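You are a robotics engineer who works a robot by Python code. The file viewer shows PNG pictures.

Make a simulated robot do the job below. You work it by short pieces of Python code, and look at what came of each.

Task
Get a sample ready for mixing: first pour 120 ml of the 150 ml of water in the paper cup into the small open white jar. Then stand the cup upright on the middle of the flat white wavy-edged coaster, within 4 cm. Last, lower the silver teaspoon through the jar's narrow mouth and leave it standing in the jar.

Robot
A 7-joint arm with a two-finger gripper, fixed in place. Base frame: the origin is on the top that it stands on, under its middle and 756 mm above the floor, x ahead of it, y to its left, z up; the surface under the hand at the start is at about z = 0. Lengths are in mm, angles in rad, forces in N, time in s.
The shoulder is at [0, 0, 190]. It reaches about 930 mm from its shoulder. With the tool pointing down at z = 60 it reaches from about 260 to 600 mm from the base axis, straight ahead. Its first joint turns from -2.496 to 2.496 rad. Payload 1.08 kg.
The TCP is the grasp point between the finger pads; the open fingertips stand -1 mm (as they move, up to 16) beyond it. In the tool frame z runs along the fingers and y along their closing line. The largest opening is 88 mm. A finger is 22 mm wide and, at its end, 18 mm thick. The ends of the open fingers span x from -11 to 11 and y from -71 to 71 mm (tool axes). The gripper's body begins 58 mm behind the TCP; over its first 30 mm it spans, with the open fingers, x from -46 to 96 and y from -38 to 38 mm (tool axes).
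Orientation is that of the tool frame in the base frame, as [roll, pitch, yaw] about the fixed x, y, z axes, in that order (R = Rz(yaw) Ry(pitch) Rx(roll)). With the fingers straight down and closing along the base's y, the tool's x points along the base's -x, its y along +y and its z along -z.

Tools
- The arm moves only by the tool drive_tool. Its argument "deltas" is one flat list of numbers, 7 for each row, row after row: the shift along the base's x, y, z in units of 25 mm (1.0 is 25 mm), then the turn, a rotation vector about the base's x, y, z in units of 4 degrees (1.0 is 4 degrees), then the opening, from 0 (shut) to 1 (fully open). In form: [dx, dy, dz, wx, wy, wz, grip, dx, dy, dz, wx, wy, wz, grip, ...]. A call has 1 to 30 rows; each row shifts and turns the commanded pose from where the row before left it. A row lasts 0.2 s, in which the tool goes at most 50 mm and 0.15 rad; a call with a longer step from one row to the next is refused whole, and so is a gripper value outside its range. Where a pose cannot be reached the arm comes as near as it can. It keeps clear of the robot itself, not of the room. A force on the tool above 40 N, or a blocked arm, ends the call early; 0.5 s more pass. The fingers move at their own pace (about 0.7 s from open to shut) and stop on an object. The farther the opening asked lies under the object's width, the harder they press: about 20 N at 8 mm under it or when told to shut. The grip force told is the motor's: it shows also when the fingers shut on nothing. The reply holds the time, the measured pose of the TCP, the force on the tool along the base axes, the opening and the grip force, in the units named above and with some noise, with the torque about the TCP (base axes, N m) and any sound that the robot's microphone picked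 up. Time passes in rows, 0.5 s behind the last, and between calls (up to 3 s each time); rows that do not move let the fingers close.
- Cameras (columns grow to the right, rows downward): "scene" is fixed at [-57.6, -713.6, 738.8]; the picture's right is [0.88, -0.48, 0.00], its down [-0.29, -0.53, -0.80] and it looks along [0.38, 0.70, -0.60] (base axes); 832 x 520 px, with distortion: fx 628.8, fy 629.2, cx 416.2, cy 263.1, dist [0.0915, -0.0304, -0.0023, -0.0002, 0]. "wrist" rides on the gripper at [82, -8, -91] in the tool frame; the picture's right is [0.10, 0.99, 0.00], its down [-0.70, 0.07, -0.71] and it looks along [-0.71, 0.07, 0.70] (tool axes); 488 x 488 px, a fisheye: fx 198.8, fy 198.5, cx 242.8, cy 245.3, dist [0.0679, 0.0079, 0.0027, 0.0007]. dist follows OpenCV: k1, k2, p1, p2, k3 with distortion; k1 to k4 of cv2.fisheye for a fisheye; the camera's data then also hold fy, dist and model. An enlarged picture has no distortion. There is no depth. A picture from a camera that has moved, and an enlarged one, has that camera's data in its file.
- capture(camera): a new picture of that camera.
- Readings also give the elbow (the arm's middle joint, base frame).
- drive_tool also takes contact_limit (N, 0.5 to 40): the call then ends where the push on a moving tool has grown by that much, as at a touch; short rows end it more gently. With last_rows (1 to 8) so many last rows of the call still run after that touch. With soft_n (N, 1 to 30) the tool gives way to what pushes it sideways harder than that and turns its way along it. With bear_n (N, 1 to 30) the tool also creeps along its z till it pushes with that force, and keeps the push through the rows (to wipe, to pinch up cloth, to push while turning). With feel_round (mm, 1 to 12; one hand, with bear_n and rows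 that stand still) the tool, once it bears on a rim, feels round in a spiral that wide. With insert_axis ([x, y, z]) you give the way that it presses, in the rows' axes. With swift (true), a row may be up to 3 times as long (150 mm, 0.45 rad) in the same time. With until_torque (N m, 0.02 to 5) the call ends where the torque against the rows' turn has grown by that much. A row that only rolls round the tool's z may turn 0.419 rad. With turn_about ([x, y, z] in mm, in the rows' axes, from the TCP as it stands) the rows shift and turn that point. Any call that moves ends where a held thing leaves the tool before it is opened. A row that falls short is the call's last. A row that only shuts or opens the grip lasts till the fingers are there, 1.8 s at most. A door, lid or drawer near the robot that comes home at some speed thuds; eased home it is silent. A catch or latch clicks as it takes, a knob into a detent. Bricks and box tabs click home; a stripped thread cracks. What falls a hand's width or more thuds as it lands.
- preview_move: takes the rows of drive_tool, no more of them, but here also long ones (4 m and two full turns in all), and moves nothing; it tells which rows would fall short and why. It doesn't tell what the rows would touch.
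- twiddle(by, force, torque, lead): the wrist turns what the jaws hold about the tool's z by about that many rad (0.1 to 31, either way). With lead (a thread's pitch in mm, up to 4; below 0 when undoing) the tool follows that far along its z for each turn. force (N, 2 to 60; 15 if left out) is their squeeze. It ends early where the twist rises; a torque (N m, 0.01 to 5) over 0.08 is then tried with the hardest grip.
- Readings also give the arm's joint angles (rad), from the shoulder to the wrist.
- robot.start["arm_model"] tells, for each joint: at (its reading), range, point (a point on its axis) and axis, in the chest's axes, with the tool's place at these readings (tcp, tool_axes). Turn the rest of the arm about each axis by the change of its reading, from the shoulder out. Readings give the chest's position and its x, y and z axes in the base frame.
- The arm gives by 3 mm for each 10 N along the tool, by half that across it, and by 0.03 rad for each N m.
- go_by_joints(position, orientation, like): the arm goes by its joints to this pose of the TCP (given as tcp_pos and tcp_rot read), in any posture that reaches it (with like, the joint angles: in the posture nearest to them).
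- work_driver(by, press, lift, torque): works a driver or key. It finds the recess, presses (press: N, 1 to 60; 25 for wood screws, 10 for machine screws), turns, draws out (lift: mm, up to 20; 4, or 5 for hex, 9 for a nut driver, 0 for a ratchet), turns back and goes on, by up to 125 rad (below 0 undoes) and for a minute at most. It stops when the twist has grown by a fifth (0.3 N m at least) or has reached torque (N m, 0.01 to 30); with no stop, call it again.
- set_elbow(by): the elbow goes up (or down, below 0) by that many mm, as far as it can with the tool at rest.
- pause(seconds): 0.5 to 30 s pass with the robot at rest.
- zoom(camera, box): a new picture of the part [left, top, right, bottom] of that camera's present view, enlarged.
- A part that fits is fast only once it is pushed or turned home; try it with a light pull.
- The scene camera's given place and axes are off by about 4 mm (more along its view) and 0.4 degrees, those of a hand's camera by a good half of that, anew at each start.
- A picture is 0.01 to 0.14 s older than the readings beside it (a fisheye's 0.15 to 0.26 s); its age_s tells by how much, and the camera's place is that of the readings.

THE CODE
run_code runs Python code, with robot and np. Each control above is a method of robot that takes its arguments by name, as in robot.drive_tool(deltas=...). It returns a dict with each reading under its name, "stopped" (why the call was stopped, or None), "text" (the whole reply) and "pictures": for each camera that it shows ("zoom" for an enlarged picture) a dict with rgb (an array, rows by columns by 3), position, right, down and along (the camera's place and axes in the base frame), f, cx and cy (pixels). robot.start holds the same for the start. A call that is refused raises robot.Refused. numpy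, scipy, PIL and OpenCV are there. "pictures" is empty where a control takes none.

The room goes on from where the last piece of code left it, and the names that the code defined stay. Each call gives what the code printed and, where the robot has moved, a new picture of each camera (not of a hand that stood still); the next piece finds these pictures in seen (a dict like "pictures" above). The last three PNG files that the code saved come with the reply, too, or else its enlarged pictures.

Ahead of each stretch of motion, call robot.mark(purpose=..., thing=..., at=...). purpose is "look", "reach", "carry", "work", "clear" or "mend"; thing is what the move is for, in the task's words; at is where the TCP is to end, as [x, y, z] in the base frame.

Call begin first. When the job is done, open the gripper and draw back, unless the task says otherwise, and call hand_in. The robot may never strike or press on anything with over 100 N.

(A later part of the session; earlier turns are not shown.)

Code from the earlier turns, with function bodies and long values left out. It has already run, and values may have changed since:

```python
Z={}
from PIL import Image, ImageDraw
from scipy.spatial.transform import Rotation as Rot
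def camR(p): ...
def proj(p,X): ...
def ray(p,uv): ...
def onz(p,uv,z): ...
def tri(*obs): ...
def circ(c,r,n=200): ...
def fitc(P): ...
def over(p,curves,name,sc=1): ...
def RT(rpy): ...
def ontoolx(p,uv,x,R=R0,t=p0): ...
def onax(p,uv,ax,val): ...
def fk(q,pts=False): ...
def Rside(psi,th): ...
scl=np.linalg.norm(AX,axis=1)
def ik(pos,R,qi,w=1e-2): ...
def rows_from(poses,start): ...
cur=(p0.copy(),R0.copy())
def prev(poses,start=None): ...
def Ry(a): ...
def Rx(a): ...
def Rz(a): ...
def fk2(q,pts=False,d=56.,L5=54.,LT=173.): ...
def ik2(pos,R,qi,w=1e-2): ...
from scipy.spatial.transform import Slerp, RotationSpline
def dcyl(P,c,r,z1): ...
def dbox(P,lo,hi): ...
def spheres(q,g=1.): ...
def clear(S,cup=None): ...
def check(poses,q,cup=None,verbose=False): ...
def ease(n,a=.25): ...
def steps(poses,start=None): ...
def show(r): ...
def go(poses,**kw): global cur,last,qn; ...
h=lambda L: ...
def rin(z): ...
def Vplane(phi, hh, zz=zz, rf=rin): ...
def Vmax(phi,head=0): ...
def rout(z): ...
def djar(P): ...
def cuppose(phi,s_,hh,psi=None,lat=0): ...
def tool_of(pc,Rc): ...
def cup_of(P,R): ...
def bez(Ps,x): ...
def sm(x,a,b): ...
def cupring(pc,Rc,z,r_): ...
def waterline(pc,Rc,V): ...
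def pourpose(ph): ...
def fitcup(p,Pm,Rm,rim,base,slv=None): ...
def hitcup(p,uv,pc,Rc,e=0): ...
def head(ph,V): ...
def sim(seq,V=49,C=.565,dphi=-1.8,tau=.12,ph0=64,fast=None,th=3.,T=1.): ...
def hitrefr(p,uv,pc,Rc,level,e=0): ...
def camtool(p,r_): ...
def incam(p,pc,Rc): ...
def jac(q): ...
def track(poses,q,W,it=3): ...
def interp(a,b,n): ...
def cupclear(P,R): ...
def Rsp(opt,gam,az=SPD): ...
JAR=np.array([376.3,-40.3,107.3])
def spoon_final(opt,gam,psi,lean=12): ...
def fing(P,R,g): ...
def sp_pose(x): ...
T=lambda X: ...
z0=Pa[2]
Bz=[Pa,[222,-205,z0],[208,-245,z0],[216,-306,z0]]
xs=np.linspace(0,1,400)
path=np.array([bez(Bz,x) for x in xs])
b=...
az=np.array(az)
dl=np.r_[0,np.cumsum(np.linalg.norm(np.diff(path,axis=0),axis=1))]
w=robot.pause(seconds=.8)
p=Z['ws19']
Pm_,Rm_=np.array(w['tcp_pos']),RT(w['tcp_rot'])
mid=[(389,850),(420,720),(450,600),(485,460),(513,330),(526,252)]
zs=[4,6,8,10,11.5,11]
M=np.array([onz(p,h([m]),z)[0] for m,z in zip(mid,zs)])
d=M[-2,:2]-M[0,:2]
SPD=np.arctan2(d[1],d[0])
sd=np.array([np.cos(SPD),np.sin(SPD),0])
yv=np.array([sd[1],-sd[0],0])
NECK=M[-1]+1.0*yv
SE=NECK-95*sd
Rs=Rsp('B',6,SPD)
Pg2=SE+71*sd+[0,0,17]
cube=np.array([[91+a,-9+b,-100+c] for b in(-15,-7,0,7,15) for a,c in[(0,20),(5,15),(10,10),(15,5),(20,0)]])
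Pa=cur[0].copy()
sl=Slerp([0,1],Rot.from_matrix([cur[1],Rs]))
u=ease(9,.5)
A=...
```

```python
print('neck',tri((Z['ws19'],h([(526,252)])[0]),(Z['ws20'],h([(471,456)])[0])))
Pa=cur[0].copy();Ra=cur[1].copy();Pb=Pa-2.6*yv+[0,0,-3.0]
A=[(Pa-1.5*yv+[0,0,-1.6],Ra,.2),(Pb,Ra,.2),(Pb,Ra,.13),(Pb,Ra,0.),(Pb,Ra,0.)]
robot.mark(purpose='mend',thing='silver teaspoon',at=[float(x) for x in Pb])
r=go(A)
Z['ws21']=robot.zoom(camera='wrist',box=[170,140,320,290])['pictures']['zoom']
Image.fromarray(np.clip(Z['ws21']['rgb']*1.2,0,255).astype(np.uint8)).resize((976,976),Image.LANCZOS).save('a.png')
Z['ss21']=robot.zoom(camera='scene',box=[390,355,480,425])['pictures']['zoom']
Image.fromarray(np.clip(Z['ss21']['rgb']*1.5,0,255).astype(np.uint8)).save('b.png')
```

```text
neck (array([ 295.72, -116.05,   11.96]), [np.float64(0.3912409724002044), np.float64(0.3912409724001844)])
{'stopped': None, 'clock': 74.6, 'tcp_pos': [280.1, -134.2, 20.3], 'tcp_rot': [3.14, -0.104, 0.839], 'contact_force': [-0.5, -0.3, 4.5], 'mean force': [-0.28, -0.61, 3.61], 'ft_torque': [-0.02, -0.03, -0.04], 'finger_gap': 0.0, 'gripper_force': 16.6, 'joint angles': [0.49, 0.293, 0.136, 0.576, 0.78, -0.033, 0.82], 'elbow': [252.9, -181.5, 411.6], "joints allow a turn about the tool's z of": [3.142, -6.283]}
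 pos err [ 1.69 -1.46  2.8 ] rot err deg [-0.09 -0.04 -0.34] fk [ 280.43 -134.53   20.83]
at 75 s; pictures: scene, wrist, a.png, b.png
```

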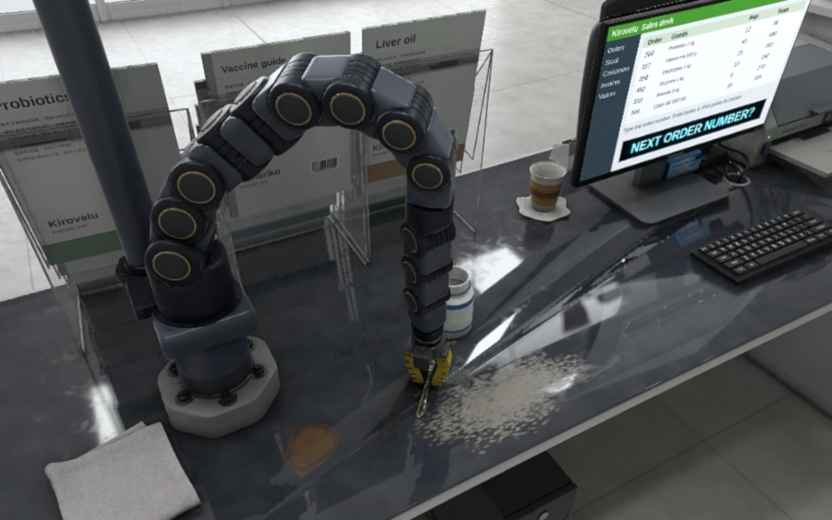

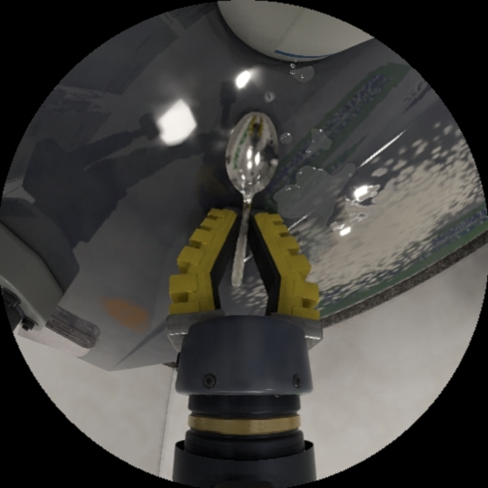

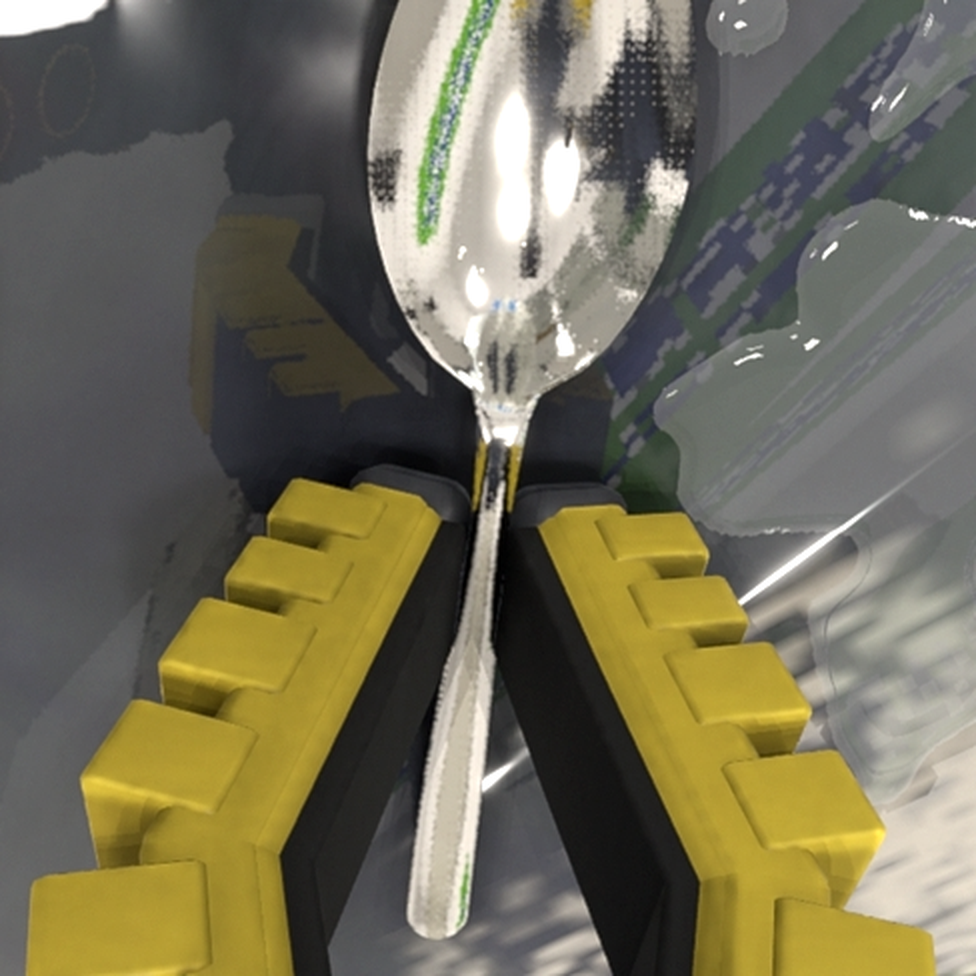

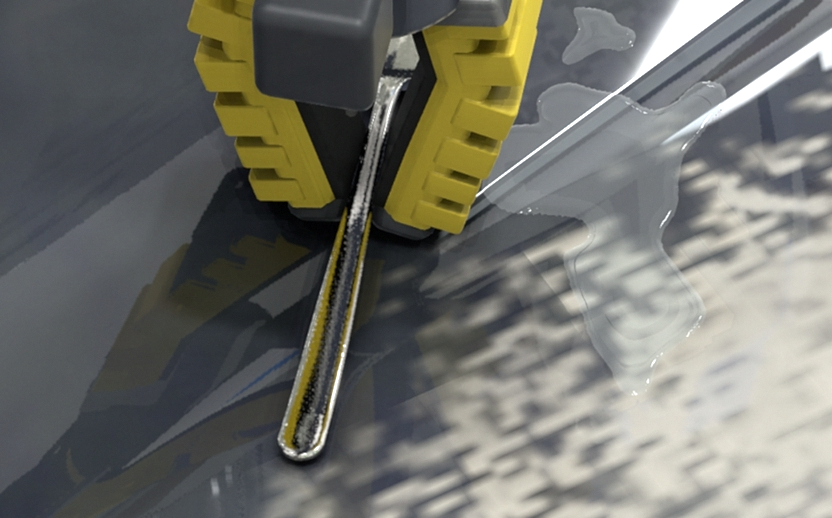

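```python
Pa=cur[0].copy();Ra=cur[1].copy();Pe=np.array([203,-270,21.]);Re=Rsp('B',6,np.radians(90));sl=Slerp([0,1],Rot.from_matrix([Ra,Re]))
u=ease(16,.4)
A=[(bez([Pa,Pa+[-2,-2,28],Pe+[4,25,22],Pe+[0,0,8],Pe],x),sl(float(sm(x,.05,.9))).as_matrix(),0.) for x in u]
print(steps(A),np.array([a[0] for a in A]).T,prev(A)['text'])
robot.mark(purpose='mend',thing='silver teaspoon',at=[float(x) for x in Pe])
r=go(A)
Z['ws22']=robot.zoom(camera='wrist',box=[160,130,330,300])['pictures']['zoom']
Image.fromarray(np.clip(Z['ws22']['rgb']*1.1,0,255).astype(np.uint8)).resize((976,976),Image.LANCZOS).save('a.png')
Z['ss22']=robot.zoom(camera='scene',box=[360,420,500,519])['pictures']['zoom']
Image.fromarray(np.clip(Z['ss22']['rgb']*1.3,0,255).astype(np.uint8)).save('b.png')
```

```text
(np.float64(24.8), np.float64(0.123)) [[ 278.37  277.97  276.19  271.54  263.1   251.57  239.13  227.57  217.87  210.6   206.06  203.91  203.18  203.02  203.    203.  ]
 [-132.79 -133.34 -136.   -143.3  -156.95 -176.12 -197.52 -218.23 -236.53 -251.23 -261.39 -266.95 -269.25 -269.9  -270.   -270.  ]
 [  17.96   20.19   24.24   29.22   33.78   36.81   37.85   37.16   35.13   32.15   28.77   25.66   23.3    21.82   21.13   21.  ]] every row is in reach
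{'stopped': None, 'clock': 78.0, 'tcp_pos': [203.3, -271.2, 20.8], 'tcp_rot': [-3.141, -0.104, 1.57], 'contact_force': [-0.1, -0.2, 0.5], 'ft_torque': [-0.02, 0.03, 0.01], 'finger_gap': 0.0, 'gripper_force': 16.0, 'joint angles': [0.977, 0.314, -0.023, 0.504, 0.319, 0.093, 0.318], 'elbow': [191.0, -268.5, 413.0], "joints allow a turn about the tool's z of": [3.142, -4.189]}
 pos err [ 0.3 -1.2 -0.2] rot err deg [-0.04  0.03 -0.04] fk [ 204.66 -272.28   22.51]
at 78 s; pictures: scene, wrist, a.png, b.png
```

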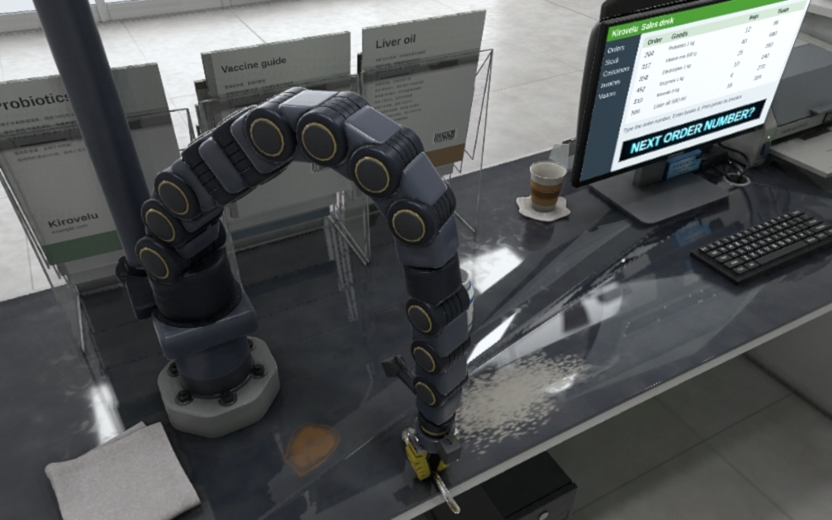

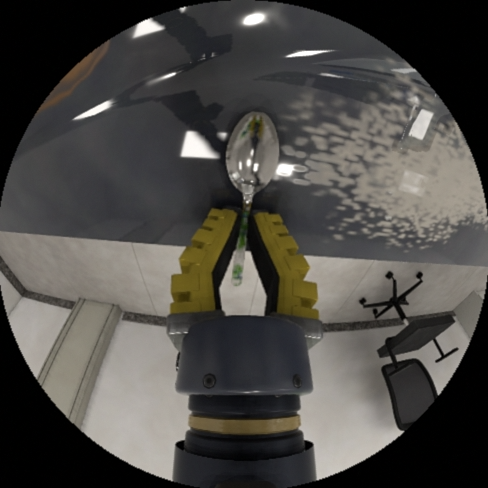

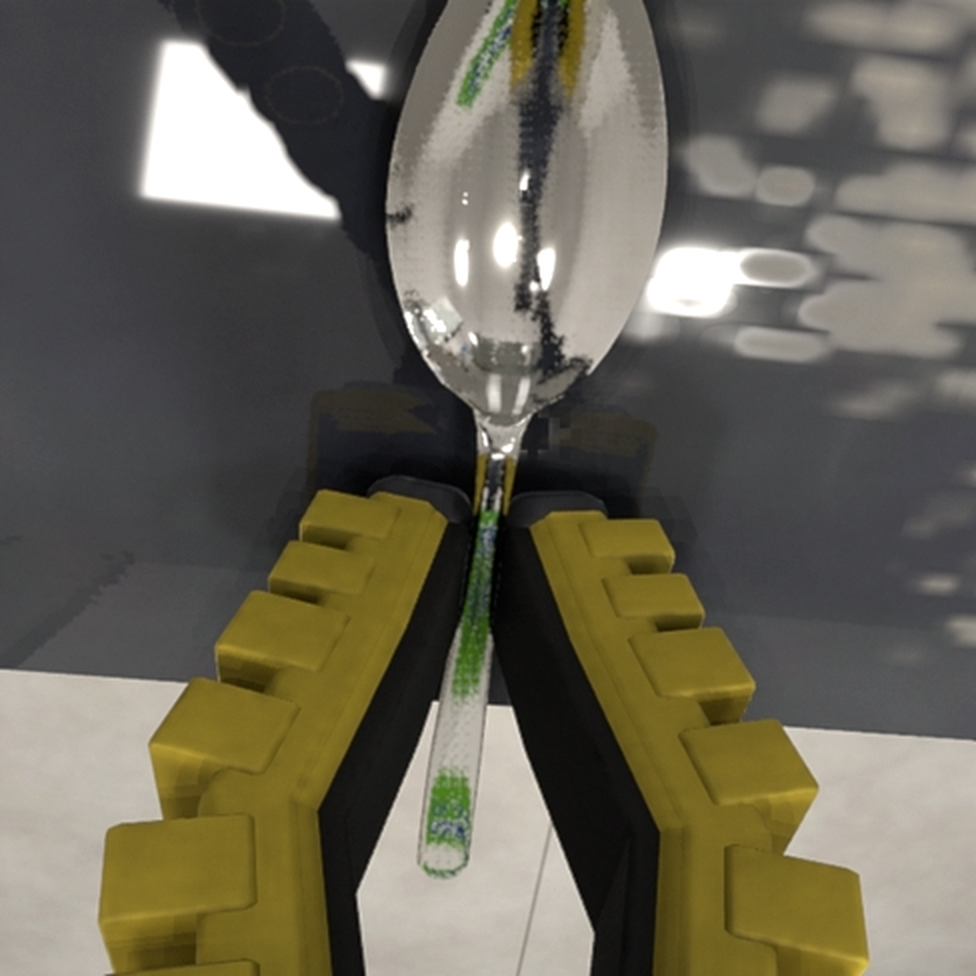

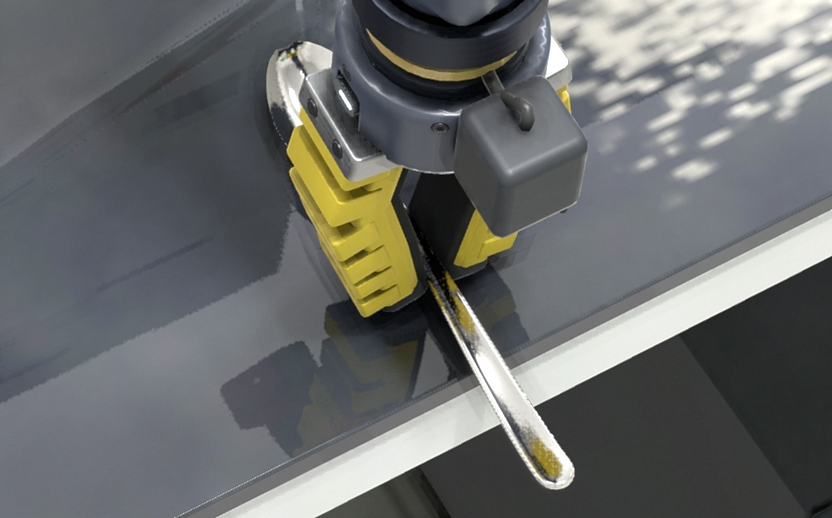

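```python
E_,res_=tri((Z['ws22'],h([(442,879)])[0]),(Z['ss22'],(560,489)));print(E_,res_,onz(Z['ws22'],h([(442,879)]),5))
print('edge',onz(Z['ws22'],h([(20,670),(470,703),(950,739)]),0))
Pm_,Rm_=np.array(r['tcp_pos']),RT(r['tcp_rot']);print('end in tool',(onz(Z['ws22'],h([(442,879)]),5)-Pm_)@Rm_)
Pa=cur[0].copy();Ra=cur[1].copy();ye=onz(Z['ws22'],h([(442,879)]),5)[0][1]
assert -350<ye<-336
Pe=np.array([Pa[0],ye+13+1,6.5]);Re=Rsp('B',1,np.radians(90));sl=Slerp([0,1],Rot.from_matrix([Ra,Re]))
A=[(Pa,Ra,.12),(Pa,Ra,.22)]
for x in ease(11,.45):
    A.append((bez([Pa,Pa+[0,-35,1],[Pa[0],Pe[1]-1,22],[Pa[0],Pe[1],20],Pe],x),sl(float(sm(x,0,.7))).as_matrix(),.22))
print(np.array([a[0] for a in A]).T)
robot.mark(purpose='mend',thing='silver teaspoon',at=[float(x) for x in Pe])
r=go(A+[A[-1]])
Z['ws23']=robot.zoom(camera='wrist',box=[180,150,310,280])['pictures']['zoom']
Image.fromarray(np.clip(Z['ws23']['rgb']*1.1,0,255).astype(np.uint8)).resize((976,976),Image.LANCZOS).save('a.png')
Z['ss23']=robot.zoom(camera='scene',box=[380,420,520,519])['pictures']['zoom']
Image.fromarray(np.clip(Z['ss23']['rgb']*1.3,0,255).astype(np.uint8)).save('b.png')
```

```text
[ 204.19 -342.14    4.95] [np.float64(0.826007191758589), np.float64(0.8260071917586203)] [[ 204.99 -342.47    5.  ]]
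edge [[ 134.72 -303.23    0.  ]
 [ 206.36 -303.55    0.  ]
 [ 288.55 -304.1     0.  ]]
end in tool [[-72.52   1.75   8.32]]
[[ 203.    203.    203.    203.    203.    203.    203.    203.    203.    203.    203.    203.    203.  ]
 [-270.   -270.   -271.32 -277.68 -289.08 -302.77 -314.81 -322.8  -326.95 -328.28 -328.47 -328.47 -328.47]
 [  21.     21.     21.04   21.21   21.44   21.51   21.04   19.62   16.89   13.08    9.33    7.01    6.5 ]]
{'stopped': None, 'clock': 81.6, 'tcp_pos': [202.6, -329.1, 7.1], 'tcp_rot': [3.139, -0.017, 1.569], 'contact_force': [0.2, 0.2, -0.6], 'ft_torque': [-0.02, 0.0, 0.01], 'finger_gap': 20.8, 'gripper_force': 4.1, 'joint angles': [1.075, 0.346, -0.073, 0.456, 0.297, 0.101, 0.337], 'elbow': [184.9, -288.7, 398.8], "joints allow a turn about the tool's z of": [2.967, -4.014]}
 pos err [-0.4  -0.63  0.6 ] rot err deg [-0.03 -0.15 -0.11] fk [ 203.52 -328.52    7.07]
at 82 s; pictures: scene, wrist, a.png, b.png
```

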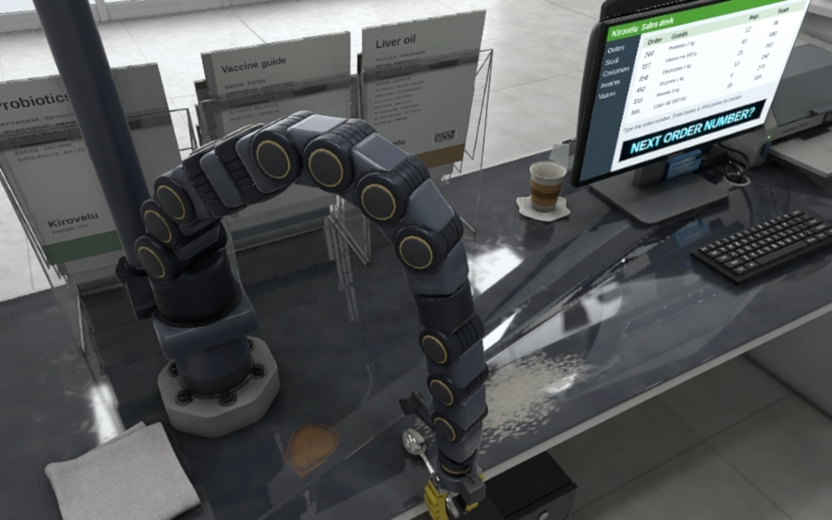

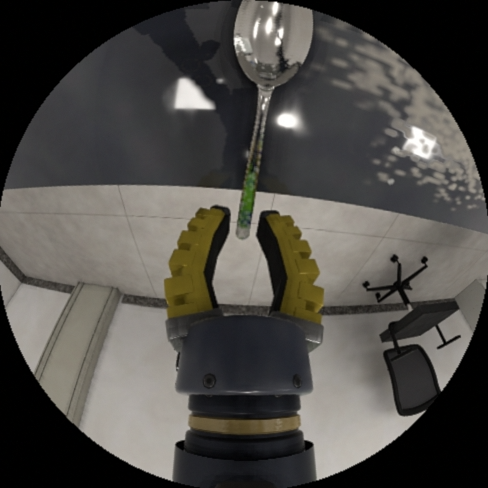

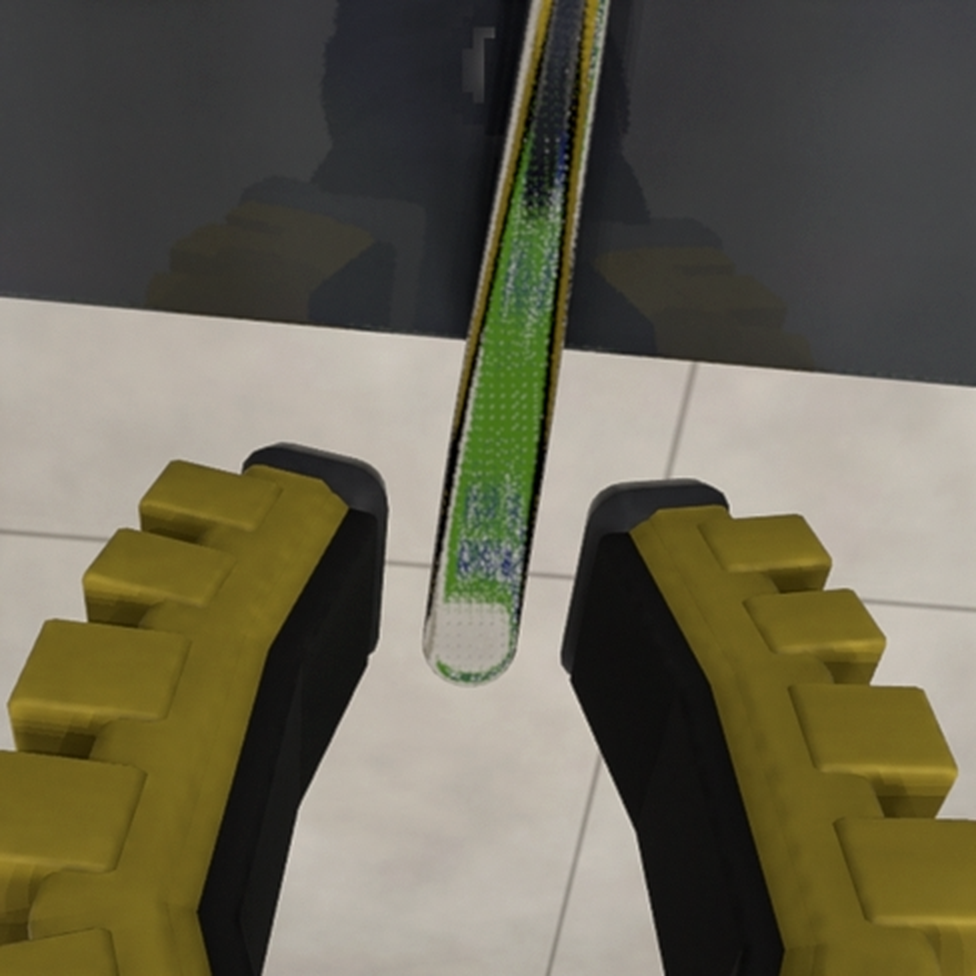

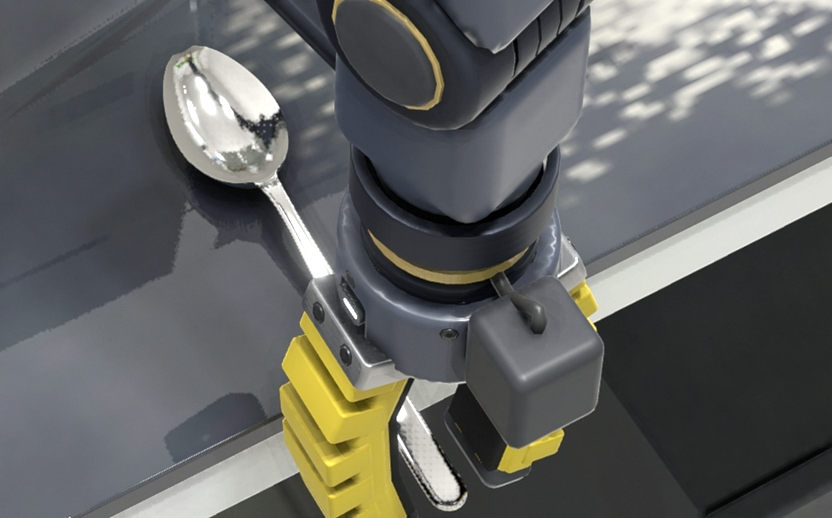

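```python
Pm_,Rm_=np.array(r['tcp_pos']),RT(r['tcp_rot'])
E_,res_=tri((Z['ws23'],h([(468,686)])[0]),(Z['ss23'],(455,509)));Et=(E_-Pm_)@Rm_;print(E_,res_,Et)
if 3<Et[2]<9 and abs(Et[1])<3:
    robot.mark(purpose='reach',thing='silver teaspoon',at=[float(x) for x in cur[0]])
    r=go([(cur[0],cur[1],g) for g in(.14,0.,0.,0.)])
    Z['ws24']=robot.zoom(camera='wrist',box=[180,150,310,280])['pictures']['zoom']
    Image.fromarray(np.clip(Z['ws24']['rgb']*1.1,0,255).astype(np.uint8)).resize((976,976),Image.LANCZOS).save('a.png')
    Z['ss24']=robot.zoom(camera='scene',box=[380,420,520,519])['pictures']['zoom']
    Image.fromarray(np.clip(Z['ss24']['rgb']*1.3,0,255).astype(np.uint8)).save('b.png')
```

```text
[ 203.94 -342.9    -2.65] [np.float64(0.4130008252979275), np.float64(0.4130008252979488)] [-13.96   1.34   9.51]
at 82 s; pictures: none, as the robot has not moved
```

```python
Pb=cur[0]+[0,0,-2.6]
robot.mark(purpose='reach',thing='silver teaspoon',at=[float(x) for x in Pb])
r=go([(Pb,cur[1],g) for g in(.22,.14,0.,0.,0.)])
Z['ws24']=robot.zoom(camera='wrist',box=[180,150,310,280])['pictures']['zoom']
Image.fromarray(np.clip(Z['ws24']['rgb']*1.1,0,255).astype(np.uint8)).resize((976,976),Image.LANCZOS).save('a.png')
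Z['ss24']=robot.zoom(camera='scene',box=[380,420,520,519])['pictures']['zoom']
Image.fromarray(np.clip(Z['ss24']['rgb']*1.3,0,255).astype(np.uint8)).save('b.png')
```

```text
{'stopped': None, 'clock': 83.1, 'tcp_pos': [204.7, -328.5, 5.5], 'tcp_rot': [3.137, -0.02, 1.568], 'contact_force': [-0.5, 0.0, 2.0], 'mean force': [-0.31, 0.04, 2.25], 'ft_torque': [0.08, -0.03, 0.04], 'finger_gap': 0.2, 'gripper_force': 18.3, 'joint angles': [1.077, 0.347, -0.072, 0.456, 0.297, 0.099, 0.335], 'elbow': [185.5, -295.0, 394.8], "joints allow a turn about the tool's z of": [2.967, -4.014]}
 pos err [ 1.7  -0.03  1.6 ] rot err deg [ 0.15 -0.26 -0.17] fk [ 202.85 -329.43    6.03]
at 83 s; pictures: scene, wrist, a.png, b.png
```

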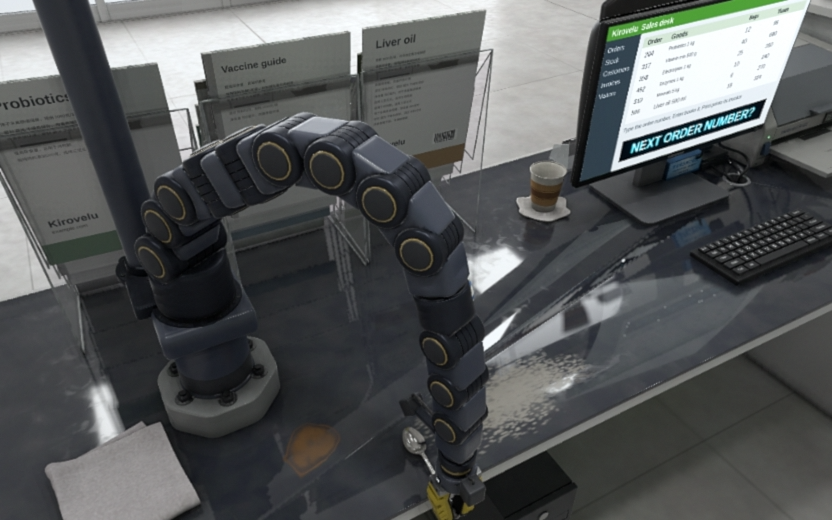

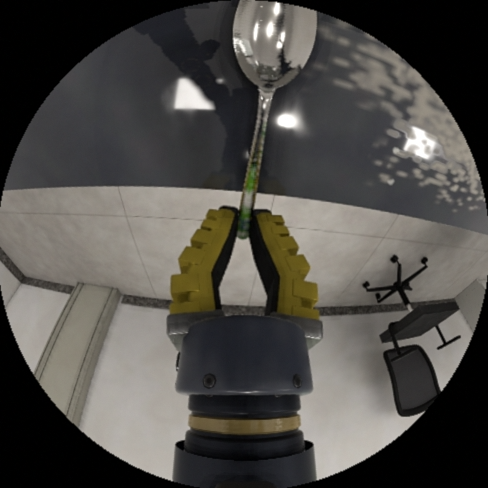

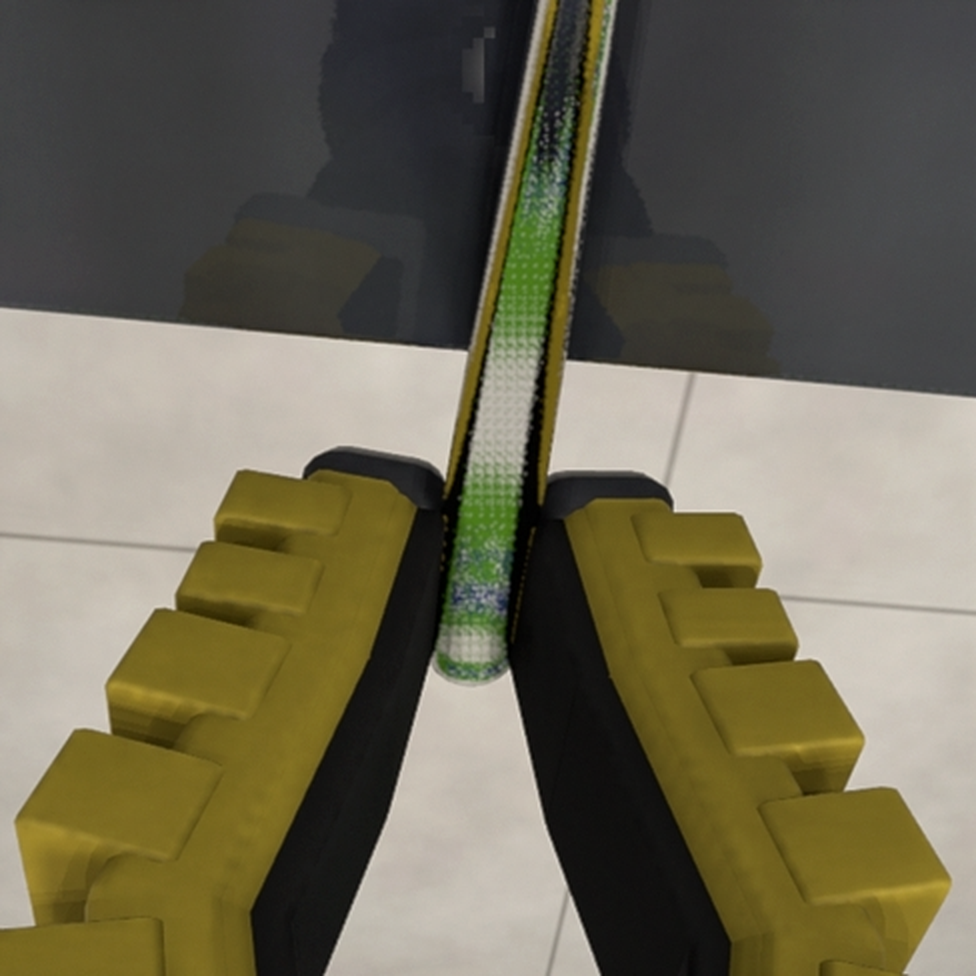

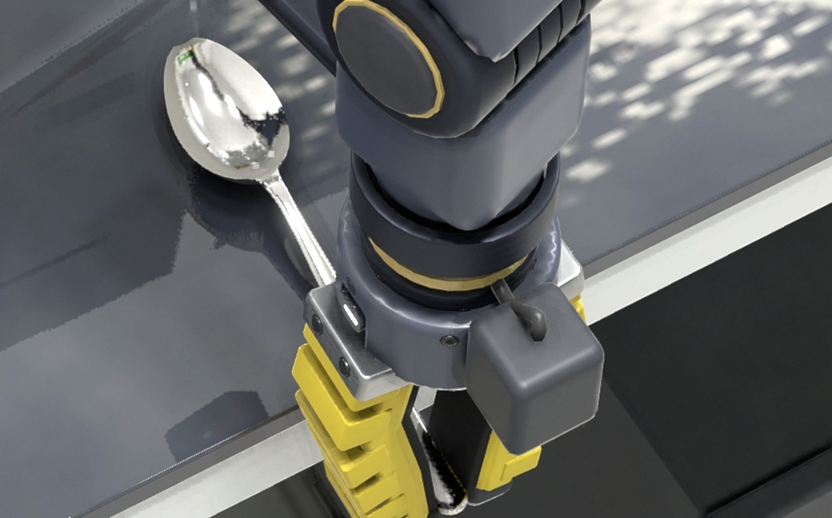

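```python
Pm_,Rm_=np.array(r['tcp_pos']),RT(r['tcp_rot']);T=lambda X:(np.atleast_2d(X)-Pm_)@Rm_
Wn=seen['wrist']
N_,res_=tri((Wn,(265.5,88)),(Z['ss24'],(269,179)));print('neck',T(N_),res_)
print('tip',T(onax(Z['ss24'],[(188,39)],0,N_[0])), 'end',T(tri((Z['ws24'],h([(470,685)])[0]),(Z['ss24'],(455,514)))[0]))
def spoon_pts(tipz=-4.5):
    o=[]
    for x,wd,zc in [(-14,4,9),(0,4.6,8.5),(10,4.4,7.3),(20,4,6),(30,3.5,4.3),(45,3,2),(60,2.6,-1),(75,2.4,-3.5),(81,4,-3.5),(88,10,-3.5),(96,14,-3.5),(104,14.7,-3.7),(112,13,-4),(120,9,-4.3),(126,3,-4.5)]:
        o+=[(x,-wd,zc),(x,wd,zc),(x,0,zc+(9*(wd/14.7)**1.3 if x>81 else 1.5))]
    return np.array(o)
SP=spoon_pts();TIP=np.array([126,0,-4.5])
def Rfin(psi,th): return Rside(psi,th)@np.diag([-1,-1,1])
Pa,Ra=cur[0].copy(),cur[1].copy()
def carry(psi,th=8,n=30):
    Rf=Rfin(psi,th);hdv=np.array([np.cos(np.radians(psi)),np.sin(np.radians(psi)),0])
    Pf=JAR+[0,0,16]-2*hdv-Rf@TIP;sl=Slerp([0,1],Rot.from_matrix([Ra,Rf]));u=ease(n,.22)
    t=(np.arange(n)+1)/n;ur=np.r_[0,0,ease(n-3,.2),1]
    return [(bez([Pa,Pa+[0,0,130],[290,-200,262],Pf+[-12,-30,18],Pf],x),sl(min(y,1)).as_matrix(),0.) for x,y in zip(u,ur)],Pf,Rf
for psi in (65,75,85):
    A,Pf,Rf=carry(psi);down=[(Pf-[0,0,dz],Rf,0.) for dz in(30,60,90,120)]
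    print(psi,steps(A),Pf,np.degrees(Rot.from_matrix(Rf@Ra.T).as_rotvec()))
    for W in(np.ones(7),np.sqrt(scl)):
        Q=track(A+down,qn,W);C=[clear(spheres(q,.1)) for q in Q];print('  ',{k:round(min(c[k] for c in C[3:])) for k in C[0]},Q[29],Q[-1],np.abs(np.diff(Q,axis=0)*scl).max().round(2),max(np.linalg.norm(fk2(q)[0]-a[0]) for q,a in zip(Q,A+down)).round(1))
    print('  spoon z',[round((SP@R.T+P)[:,2].min()) for P,R,g in A[:12]],'jar',[round(djar(SP@R.T+P).min()) for P,R,g in A[15:]])
    print('  ',prev(A)['text'],'|',prev(A[1::2]+down)['text'])
```

```text
neck [[80.04 -1.05 -4.92]] [np.float64(0.741166112107109), np.float64(0.7411661121070847)]
tip [[122.97  -1.13 -12.91]] end [[-14.77  -0.82   9.74]]
65 (np.float64(23.9), np.float64(0.127)) [384.75 -22.18 247.45] [ -23.45 -105.77  119.55]
   {'jar': -2, 'stand': 150, 'mon': 330, 'table': 10} [ 0.34  0.24  0.63  0.46  0.31  0.38 -2.38] [ 0.16  0.38  0.63  0.4   0.51  0.44 -2.73] 0.28 0.0
   {'jar': -2, 'stand': 150, 'mon': 330, 'table': 10} [ 0.33  0.24  0.63  0.46  0.31  0.38 -2.38] [ 0.16  0.38  0.63  0.4   0.51  0.44 -2.73] 0.29 0.0
  spoon z [-6, -2, 8, 21, 39, 59, 78, 93, 107, 119, 129, 138] jar [145, 132, 118, 103, 89, 74, 60, 44, 30, 21, 18, 16, 15, 14, 14]
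   every row is in reach | every row is in reach
75 (np.float64(23.9), np.float64(0.133)) [381.47 -20.99 247.45] [ -14.67 -111.41  125.93]
   {'jar': -2, 'stand': 135, 'mon': 332, 'table': 10} [ 0.19  0.26  0.62  0.39  0.28  0.47 -2.34] [ 0.03  0.41  0.62  0.33  0.49  0.53 -2.67] 0.22 0.0
   {'jar': -2, 'stand': 135, 'mon': 332, 'table': 10} [ 0.19  0.26  0.62  0.39  0.28  0.47 -2.34] [ 0.03  0.41  0.62  0.33  0.49  0.53 -2.67] 0.22 0.0
  spoon z [-6, -2, 8, 21, 39, 59, 79, 95, 109, 122, 132, 140] jar [151, 137, 124, 109, 94, 79, 63, 46, 31, 21, 18, 16, 15, 14, 14]
   every row is in reach | every row is in reach
85 (np.float64(23.8), np.float64(0.138)) [378.04 -20.38 247.45] [  -5.1  -116.74  131.95]
   {'jar': -2, 'stand': 120, 'mon': 335, 'table': 10} [ 0.05  0.28  0.61  0.33  0.28  0.57 -2.34] [-0.1   0.44  0.61  0.26  0.51  0.62 -2.64] 0.19 0.0
   {'jar': -2, 'stand': 122, 'mon': 335, 'table': 10} [ 0.06  0.28  0.61  0.33  0.29  0.56 -2.34] [-0.08  0.44  0.6   0.27  0.51  0.61 -2.65] 0.18 0.0
  spoon z [-6, -2, 8, 21, 39, 59, 79, 98, 112, 125, 135, 143] jar [157, 144, 129, 115, 99, 83, 65, 48, 32, 21, 18, 16, 15, 14, 14]
   every row is in reach | every row is in reach
at 83 s; pictures: scene, wrist
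```

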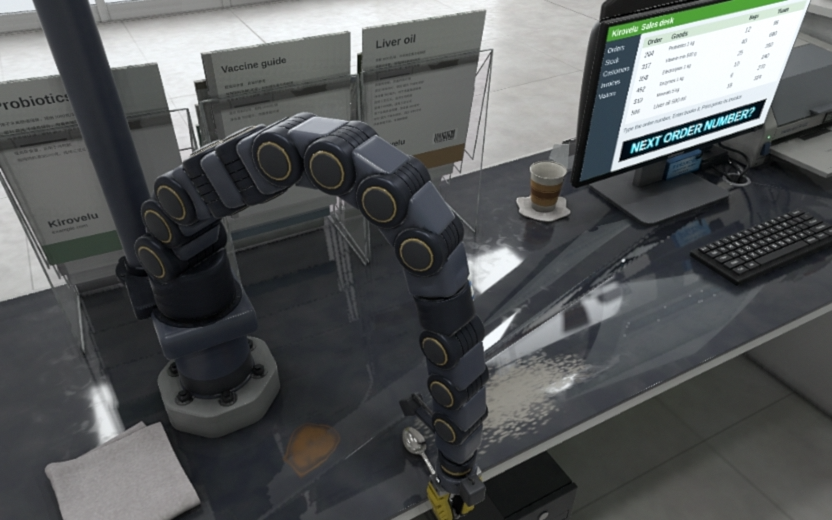

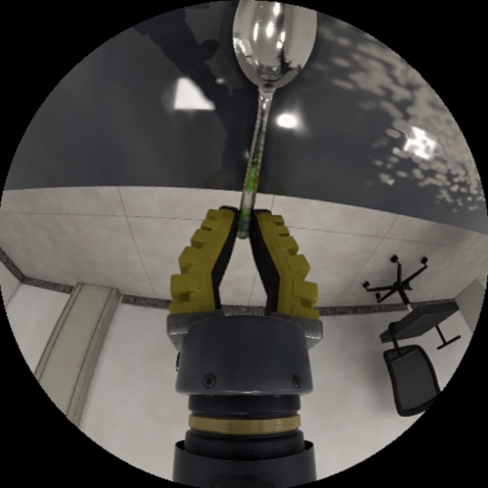

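```python
SP=spoon_pts();SP[:,2]-=np.clip(SP[:,0]-10,0,None)*3.5/116;SP[:,0]*=124.5/126;TIP=np.array([124.5,0,-8.])
PSF=75;A,Pf,Rf=carry(PSF,6);A=[(P+np.array([0,0,2.5])*sm(i,10,25),R,g) for i,(P,R,g) in enumerate(A)]
t=prev(A)['text'];print(steps(A),t,Pf);assert t.startswith('every')
robot.mark(purpose='carry',thing='silver teaspoon',at=[float(x) for x in Pf-[0,0,120]])
r=go(A)
Pm_,Rm_=np.array(r['tcp_pos']),RT(r['tcp_rot']);print('tip',Pm_+Rm_@TIP)
Z['ss25']=robot.zoom(camera='scene',box=[385,180,525,320])['pictures']['zoom']
over(Z['ss25'],[SP@Rm_.T+Pm_,circ(JAR,28)],'a.png')
Z['ws25']=robot.zoom(camera='wrist',box=[170,0,370,200])['pictures']['zoom']
Image.fromarray(Z['ws25']['rgb']).resize((976,976),Image.LANCZOS).save('b.png')
```

```text
(np.float64(23.8), np.float64(0.133)) every row is in reach [381.21 -21.98 246.28]
{'stopped': None, 'clock': 89.2, 'tcp_pos': [383.3, -23.7, 248.0], 'tcp_rot': [3.105, 1.468, -1.868], 'contact_force': [0.6, -0.8, -0.1], 'ft_torque': [0.01, -0.03, 0.01], 'finger_gap': 0.2, 'gripper_force': 18.3, 'joint angles': [0.295, 0.284, 0.506, 0.408, 0.464, 0.487, -2.447], 'elbow': [207.8, -236.3, 410.1], "joints allow a turn about the tool's z of": [5.76, -0.524]}
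 pos err [ 2.09 -1.72 -0.78] rot err deg [0.17 0.18 0.06] fk [382.71 -25.32 247.57]
tip [377.51 -43.61 124.98]
at 89 s; pictures: scene, wrist, a.png, b.png
```

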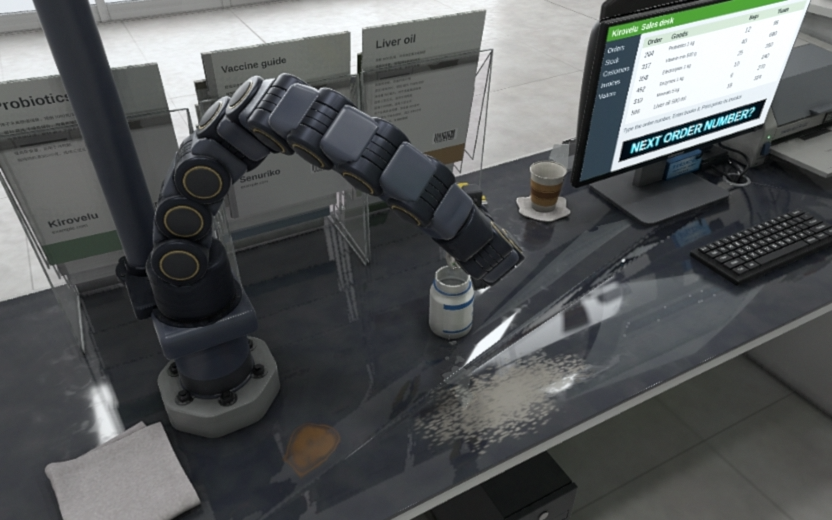

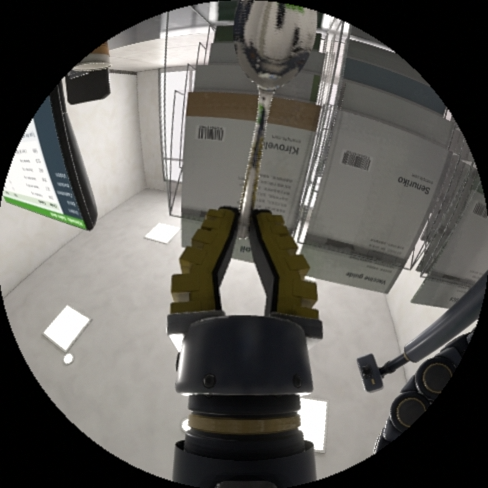

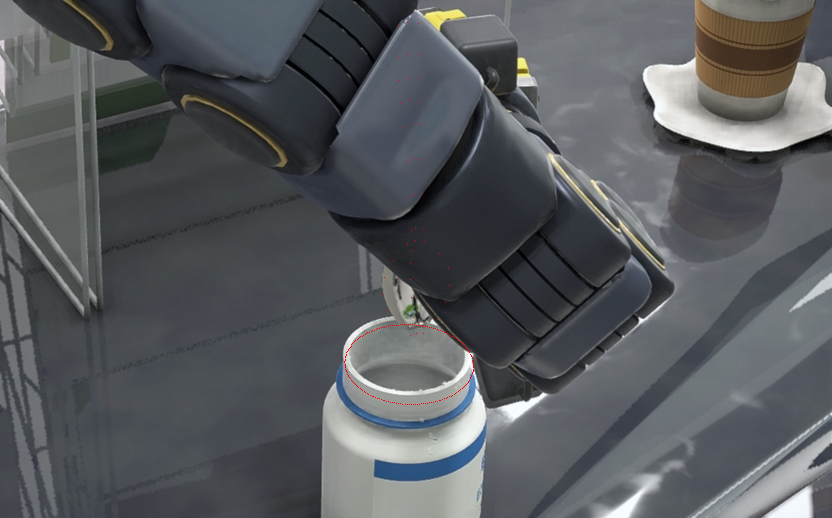

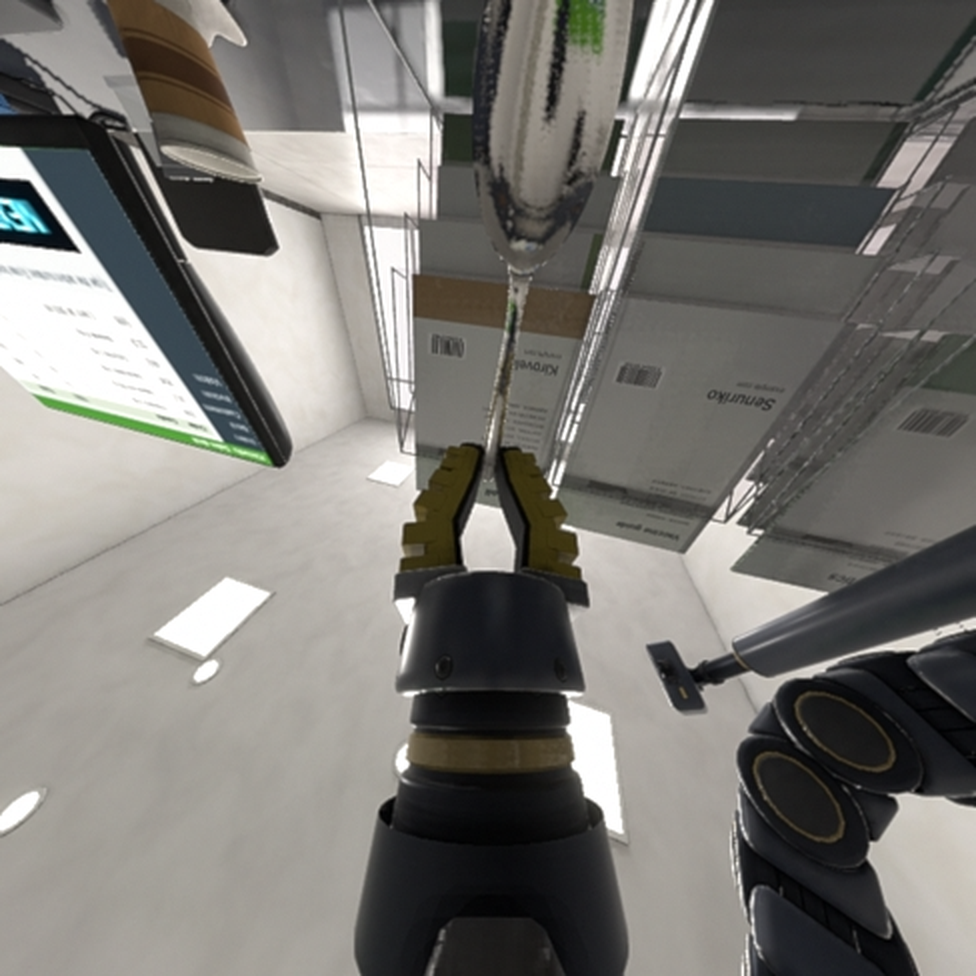

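```python
Pa,Ra=cur[0].copy(),cur[1].copy()
dzs=list(np.r_[2,np.arange(7,113,5),115,117.5,119.5,121,122.5])
A=[(Pa+np.array([-1.3,1.2,0])*min(dz/15,1)-[0,0,dz],Ra,0.) for dz in dzs]
t=prev(A)['text'];print(len(A),t);assert t.startswith('every')
robot.mark(purpose='carry',thing='silver teaspoon',at=[float(x) for x in A[-1][0]])
r=go(A,contact_limit=2.5)
Pm_,Rm_=np.array(r['tcp_pos']),RT(r['tcp_rot']);print('tip',Pm_+Rm_@TIP)
Z['ss26']=robot.zoom(camera='scene',box=[400,225,520,345])['pictures']['zoom']
Image.fromarray(Z['ss26']['rgb']).save('a.png')
Z['ws26']=robot.zoom(camera='wrist',box=[165,110,335,280])['pictures']['zoom']
Image.fromarray(Z['ws26']['rgb']).resize((976,976),Image.LANCZOS).save('b.png')
```

```text
28 every row is in reach
STOPPED clock: 95.5
tcp_pos: [380.9, -21.5, 128.5]
tcp_rot: [3.104, 1.467, -1.87]
contact_force: [0.3, 0.0, -0.1]
ft_torque: [-0.02, 0.0, -0.03]
finger_gap: 0.2
gripper_force: 18.6
joint angles: [0.138, 0.419, 0.538, 0.346, 0.576, 0.531, -2.719]
elbow: [250.9, -223.1, 324.7]
joints allow a turn about the tool's z of: [5.934, -0.175]
chest position: [-0.2, -0.1, 274.2]
chest axes: [[1.0, 0.0, 0.0], [0.0, 1.0, 0.0], [0.0, 0.0, 1.0]]
stopped in row 28: the force on the tool changed by as much as was asked; the commanded pose now lies on the row's line, as far along as the tool got
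{'stopped': "stopped in row 28: the force on the tool changed by as much as was asked; the commanded pose now lies on the row's line, as far along as the tool got", 'clock': 95.5, 'tcp_pos': [380.9, -21.5, 128.5], 'tcp_rot': [3.104, 1.467, -1.87], 'contact_force': [0.3, 0.0, -0.1], 'ft_torque': [-0.02, 0.0, -0.03], 'finger_gap': 0.2, 'gripper_force': 18.6, 'joint angles': [0.138, 0.419, 0.538, 0.346, 0.576, 0.531, -2.719], 'elbow': [250.9, -223.1, 324.7], "joints allow a turn about the tool's z of": [5.934, -0.175], 'stopped in row 28': "the force on the tool changed by as much as was asked; the commanded pose now lies on the row's line, as far along as the tool got"}
 pos err [ 0.99 -0.72  2.22] rot err deg [ 0.11  0.2  -0.  ] fk [380.35 -23.38 128.26]
tip [375.04 -41.51   5.5 ]
at 95 s; pictures: scene, wrist, a.png, b.png
```

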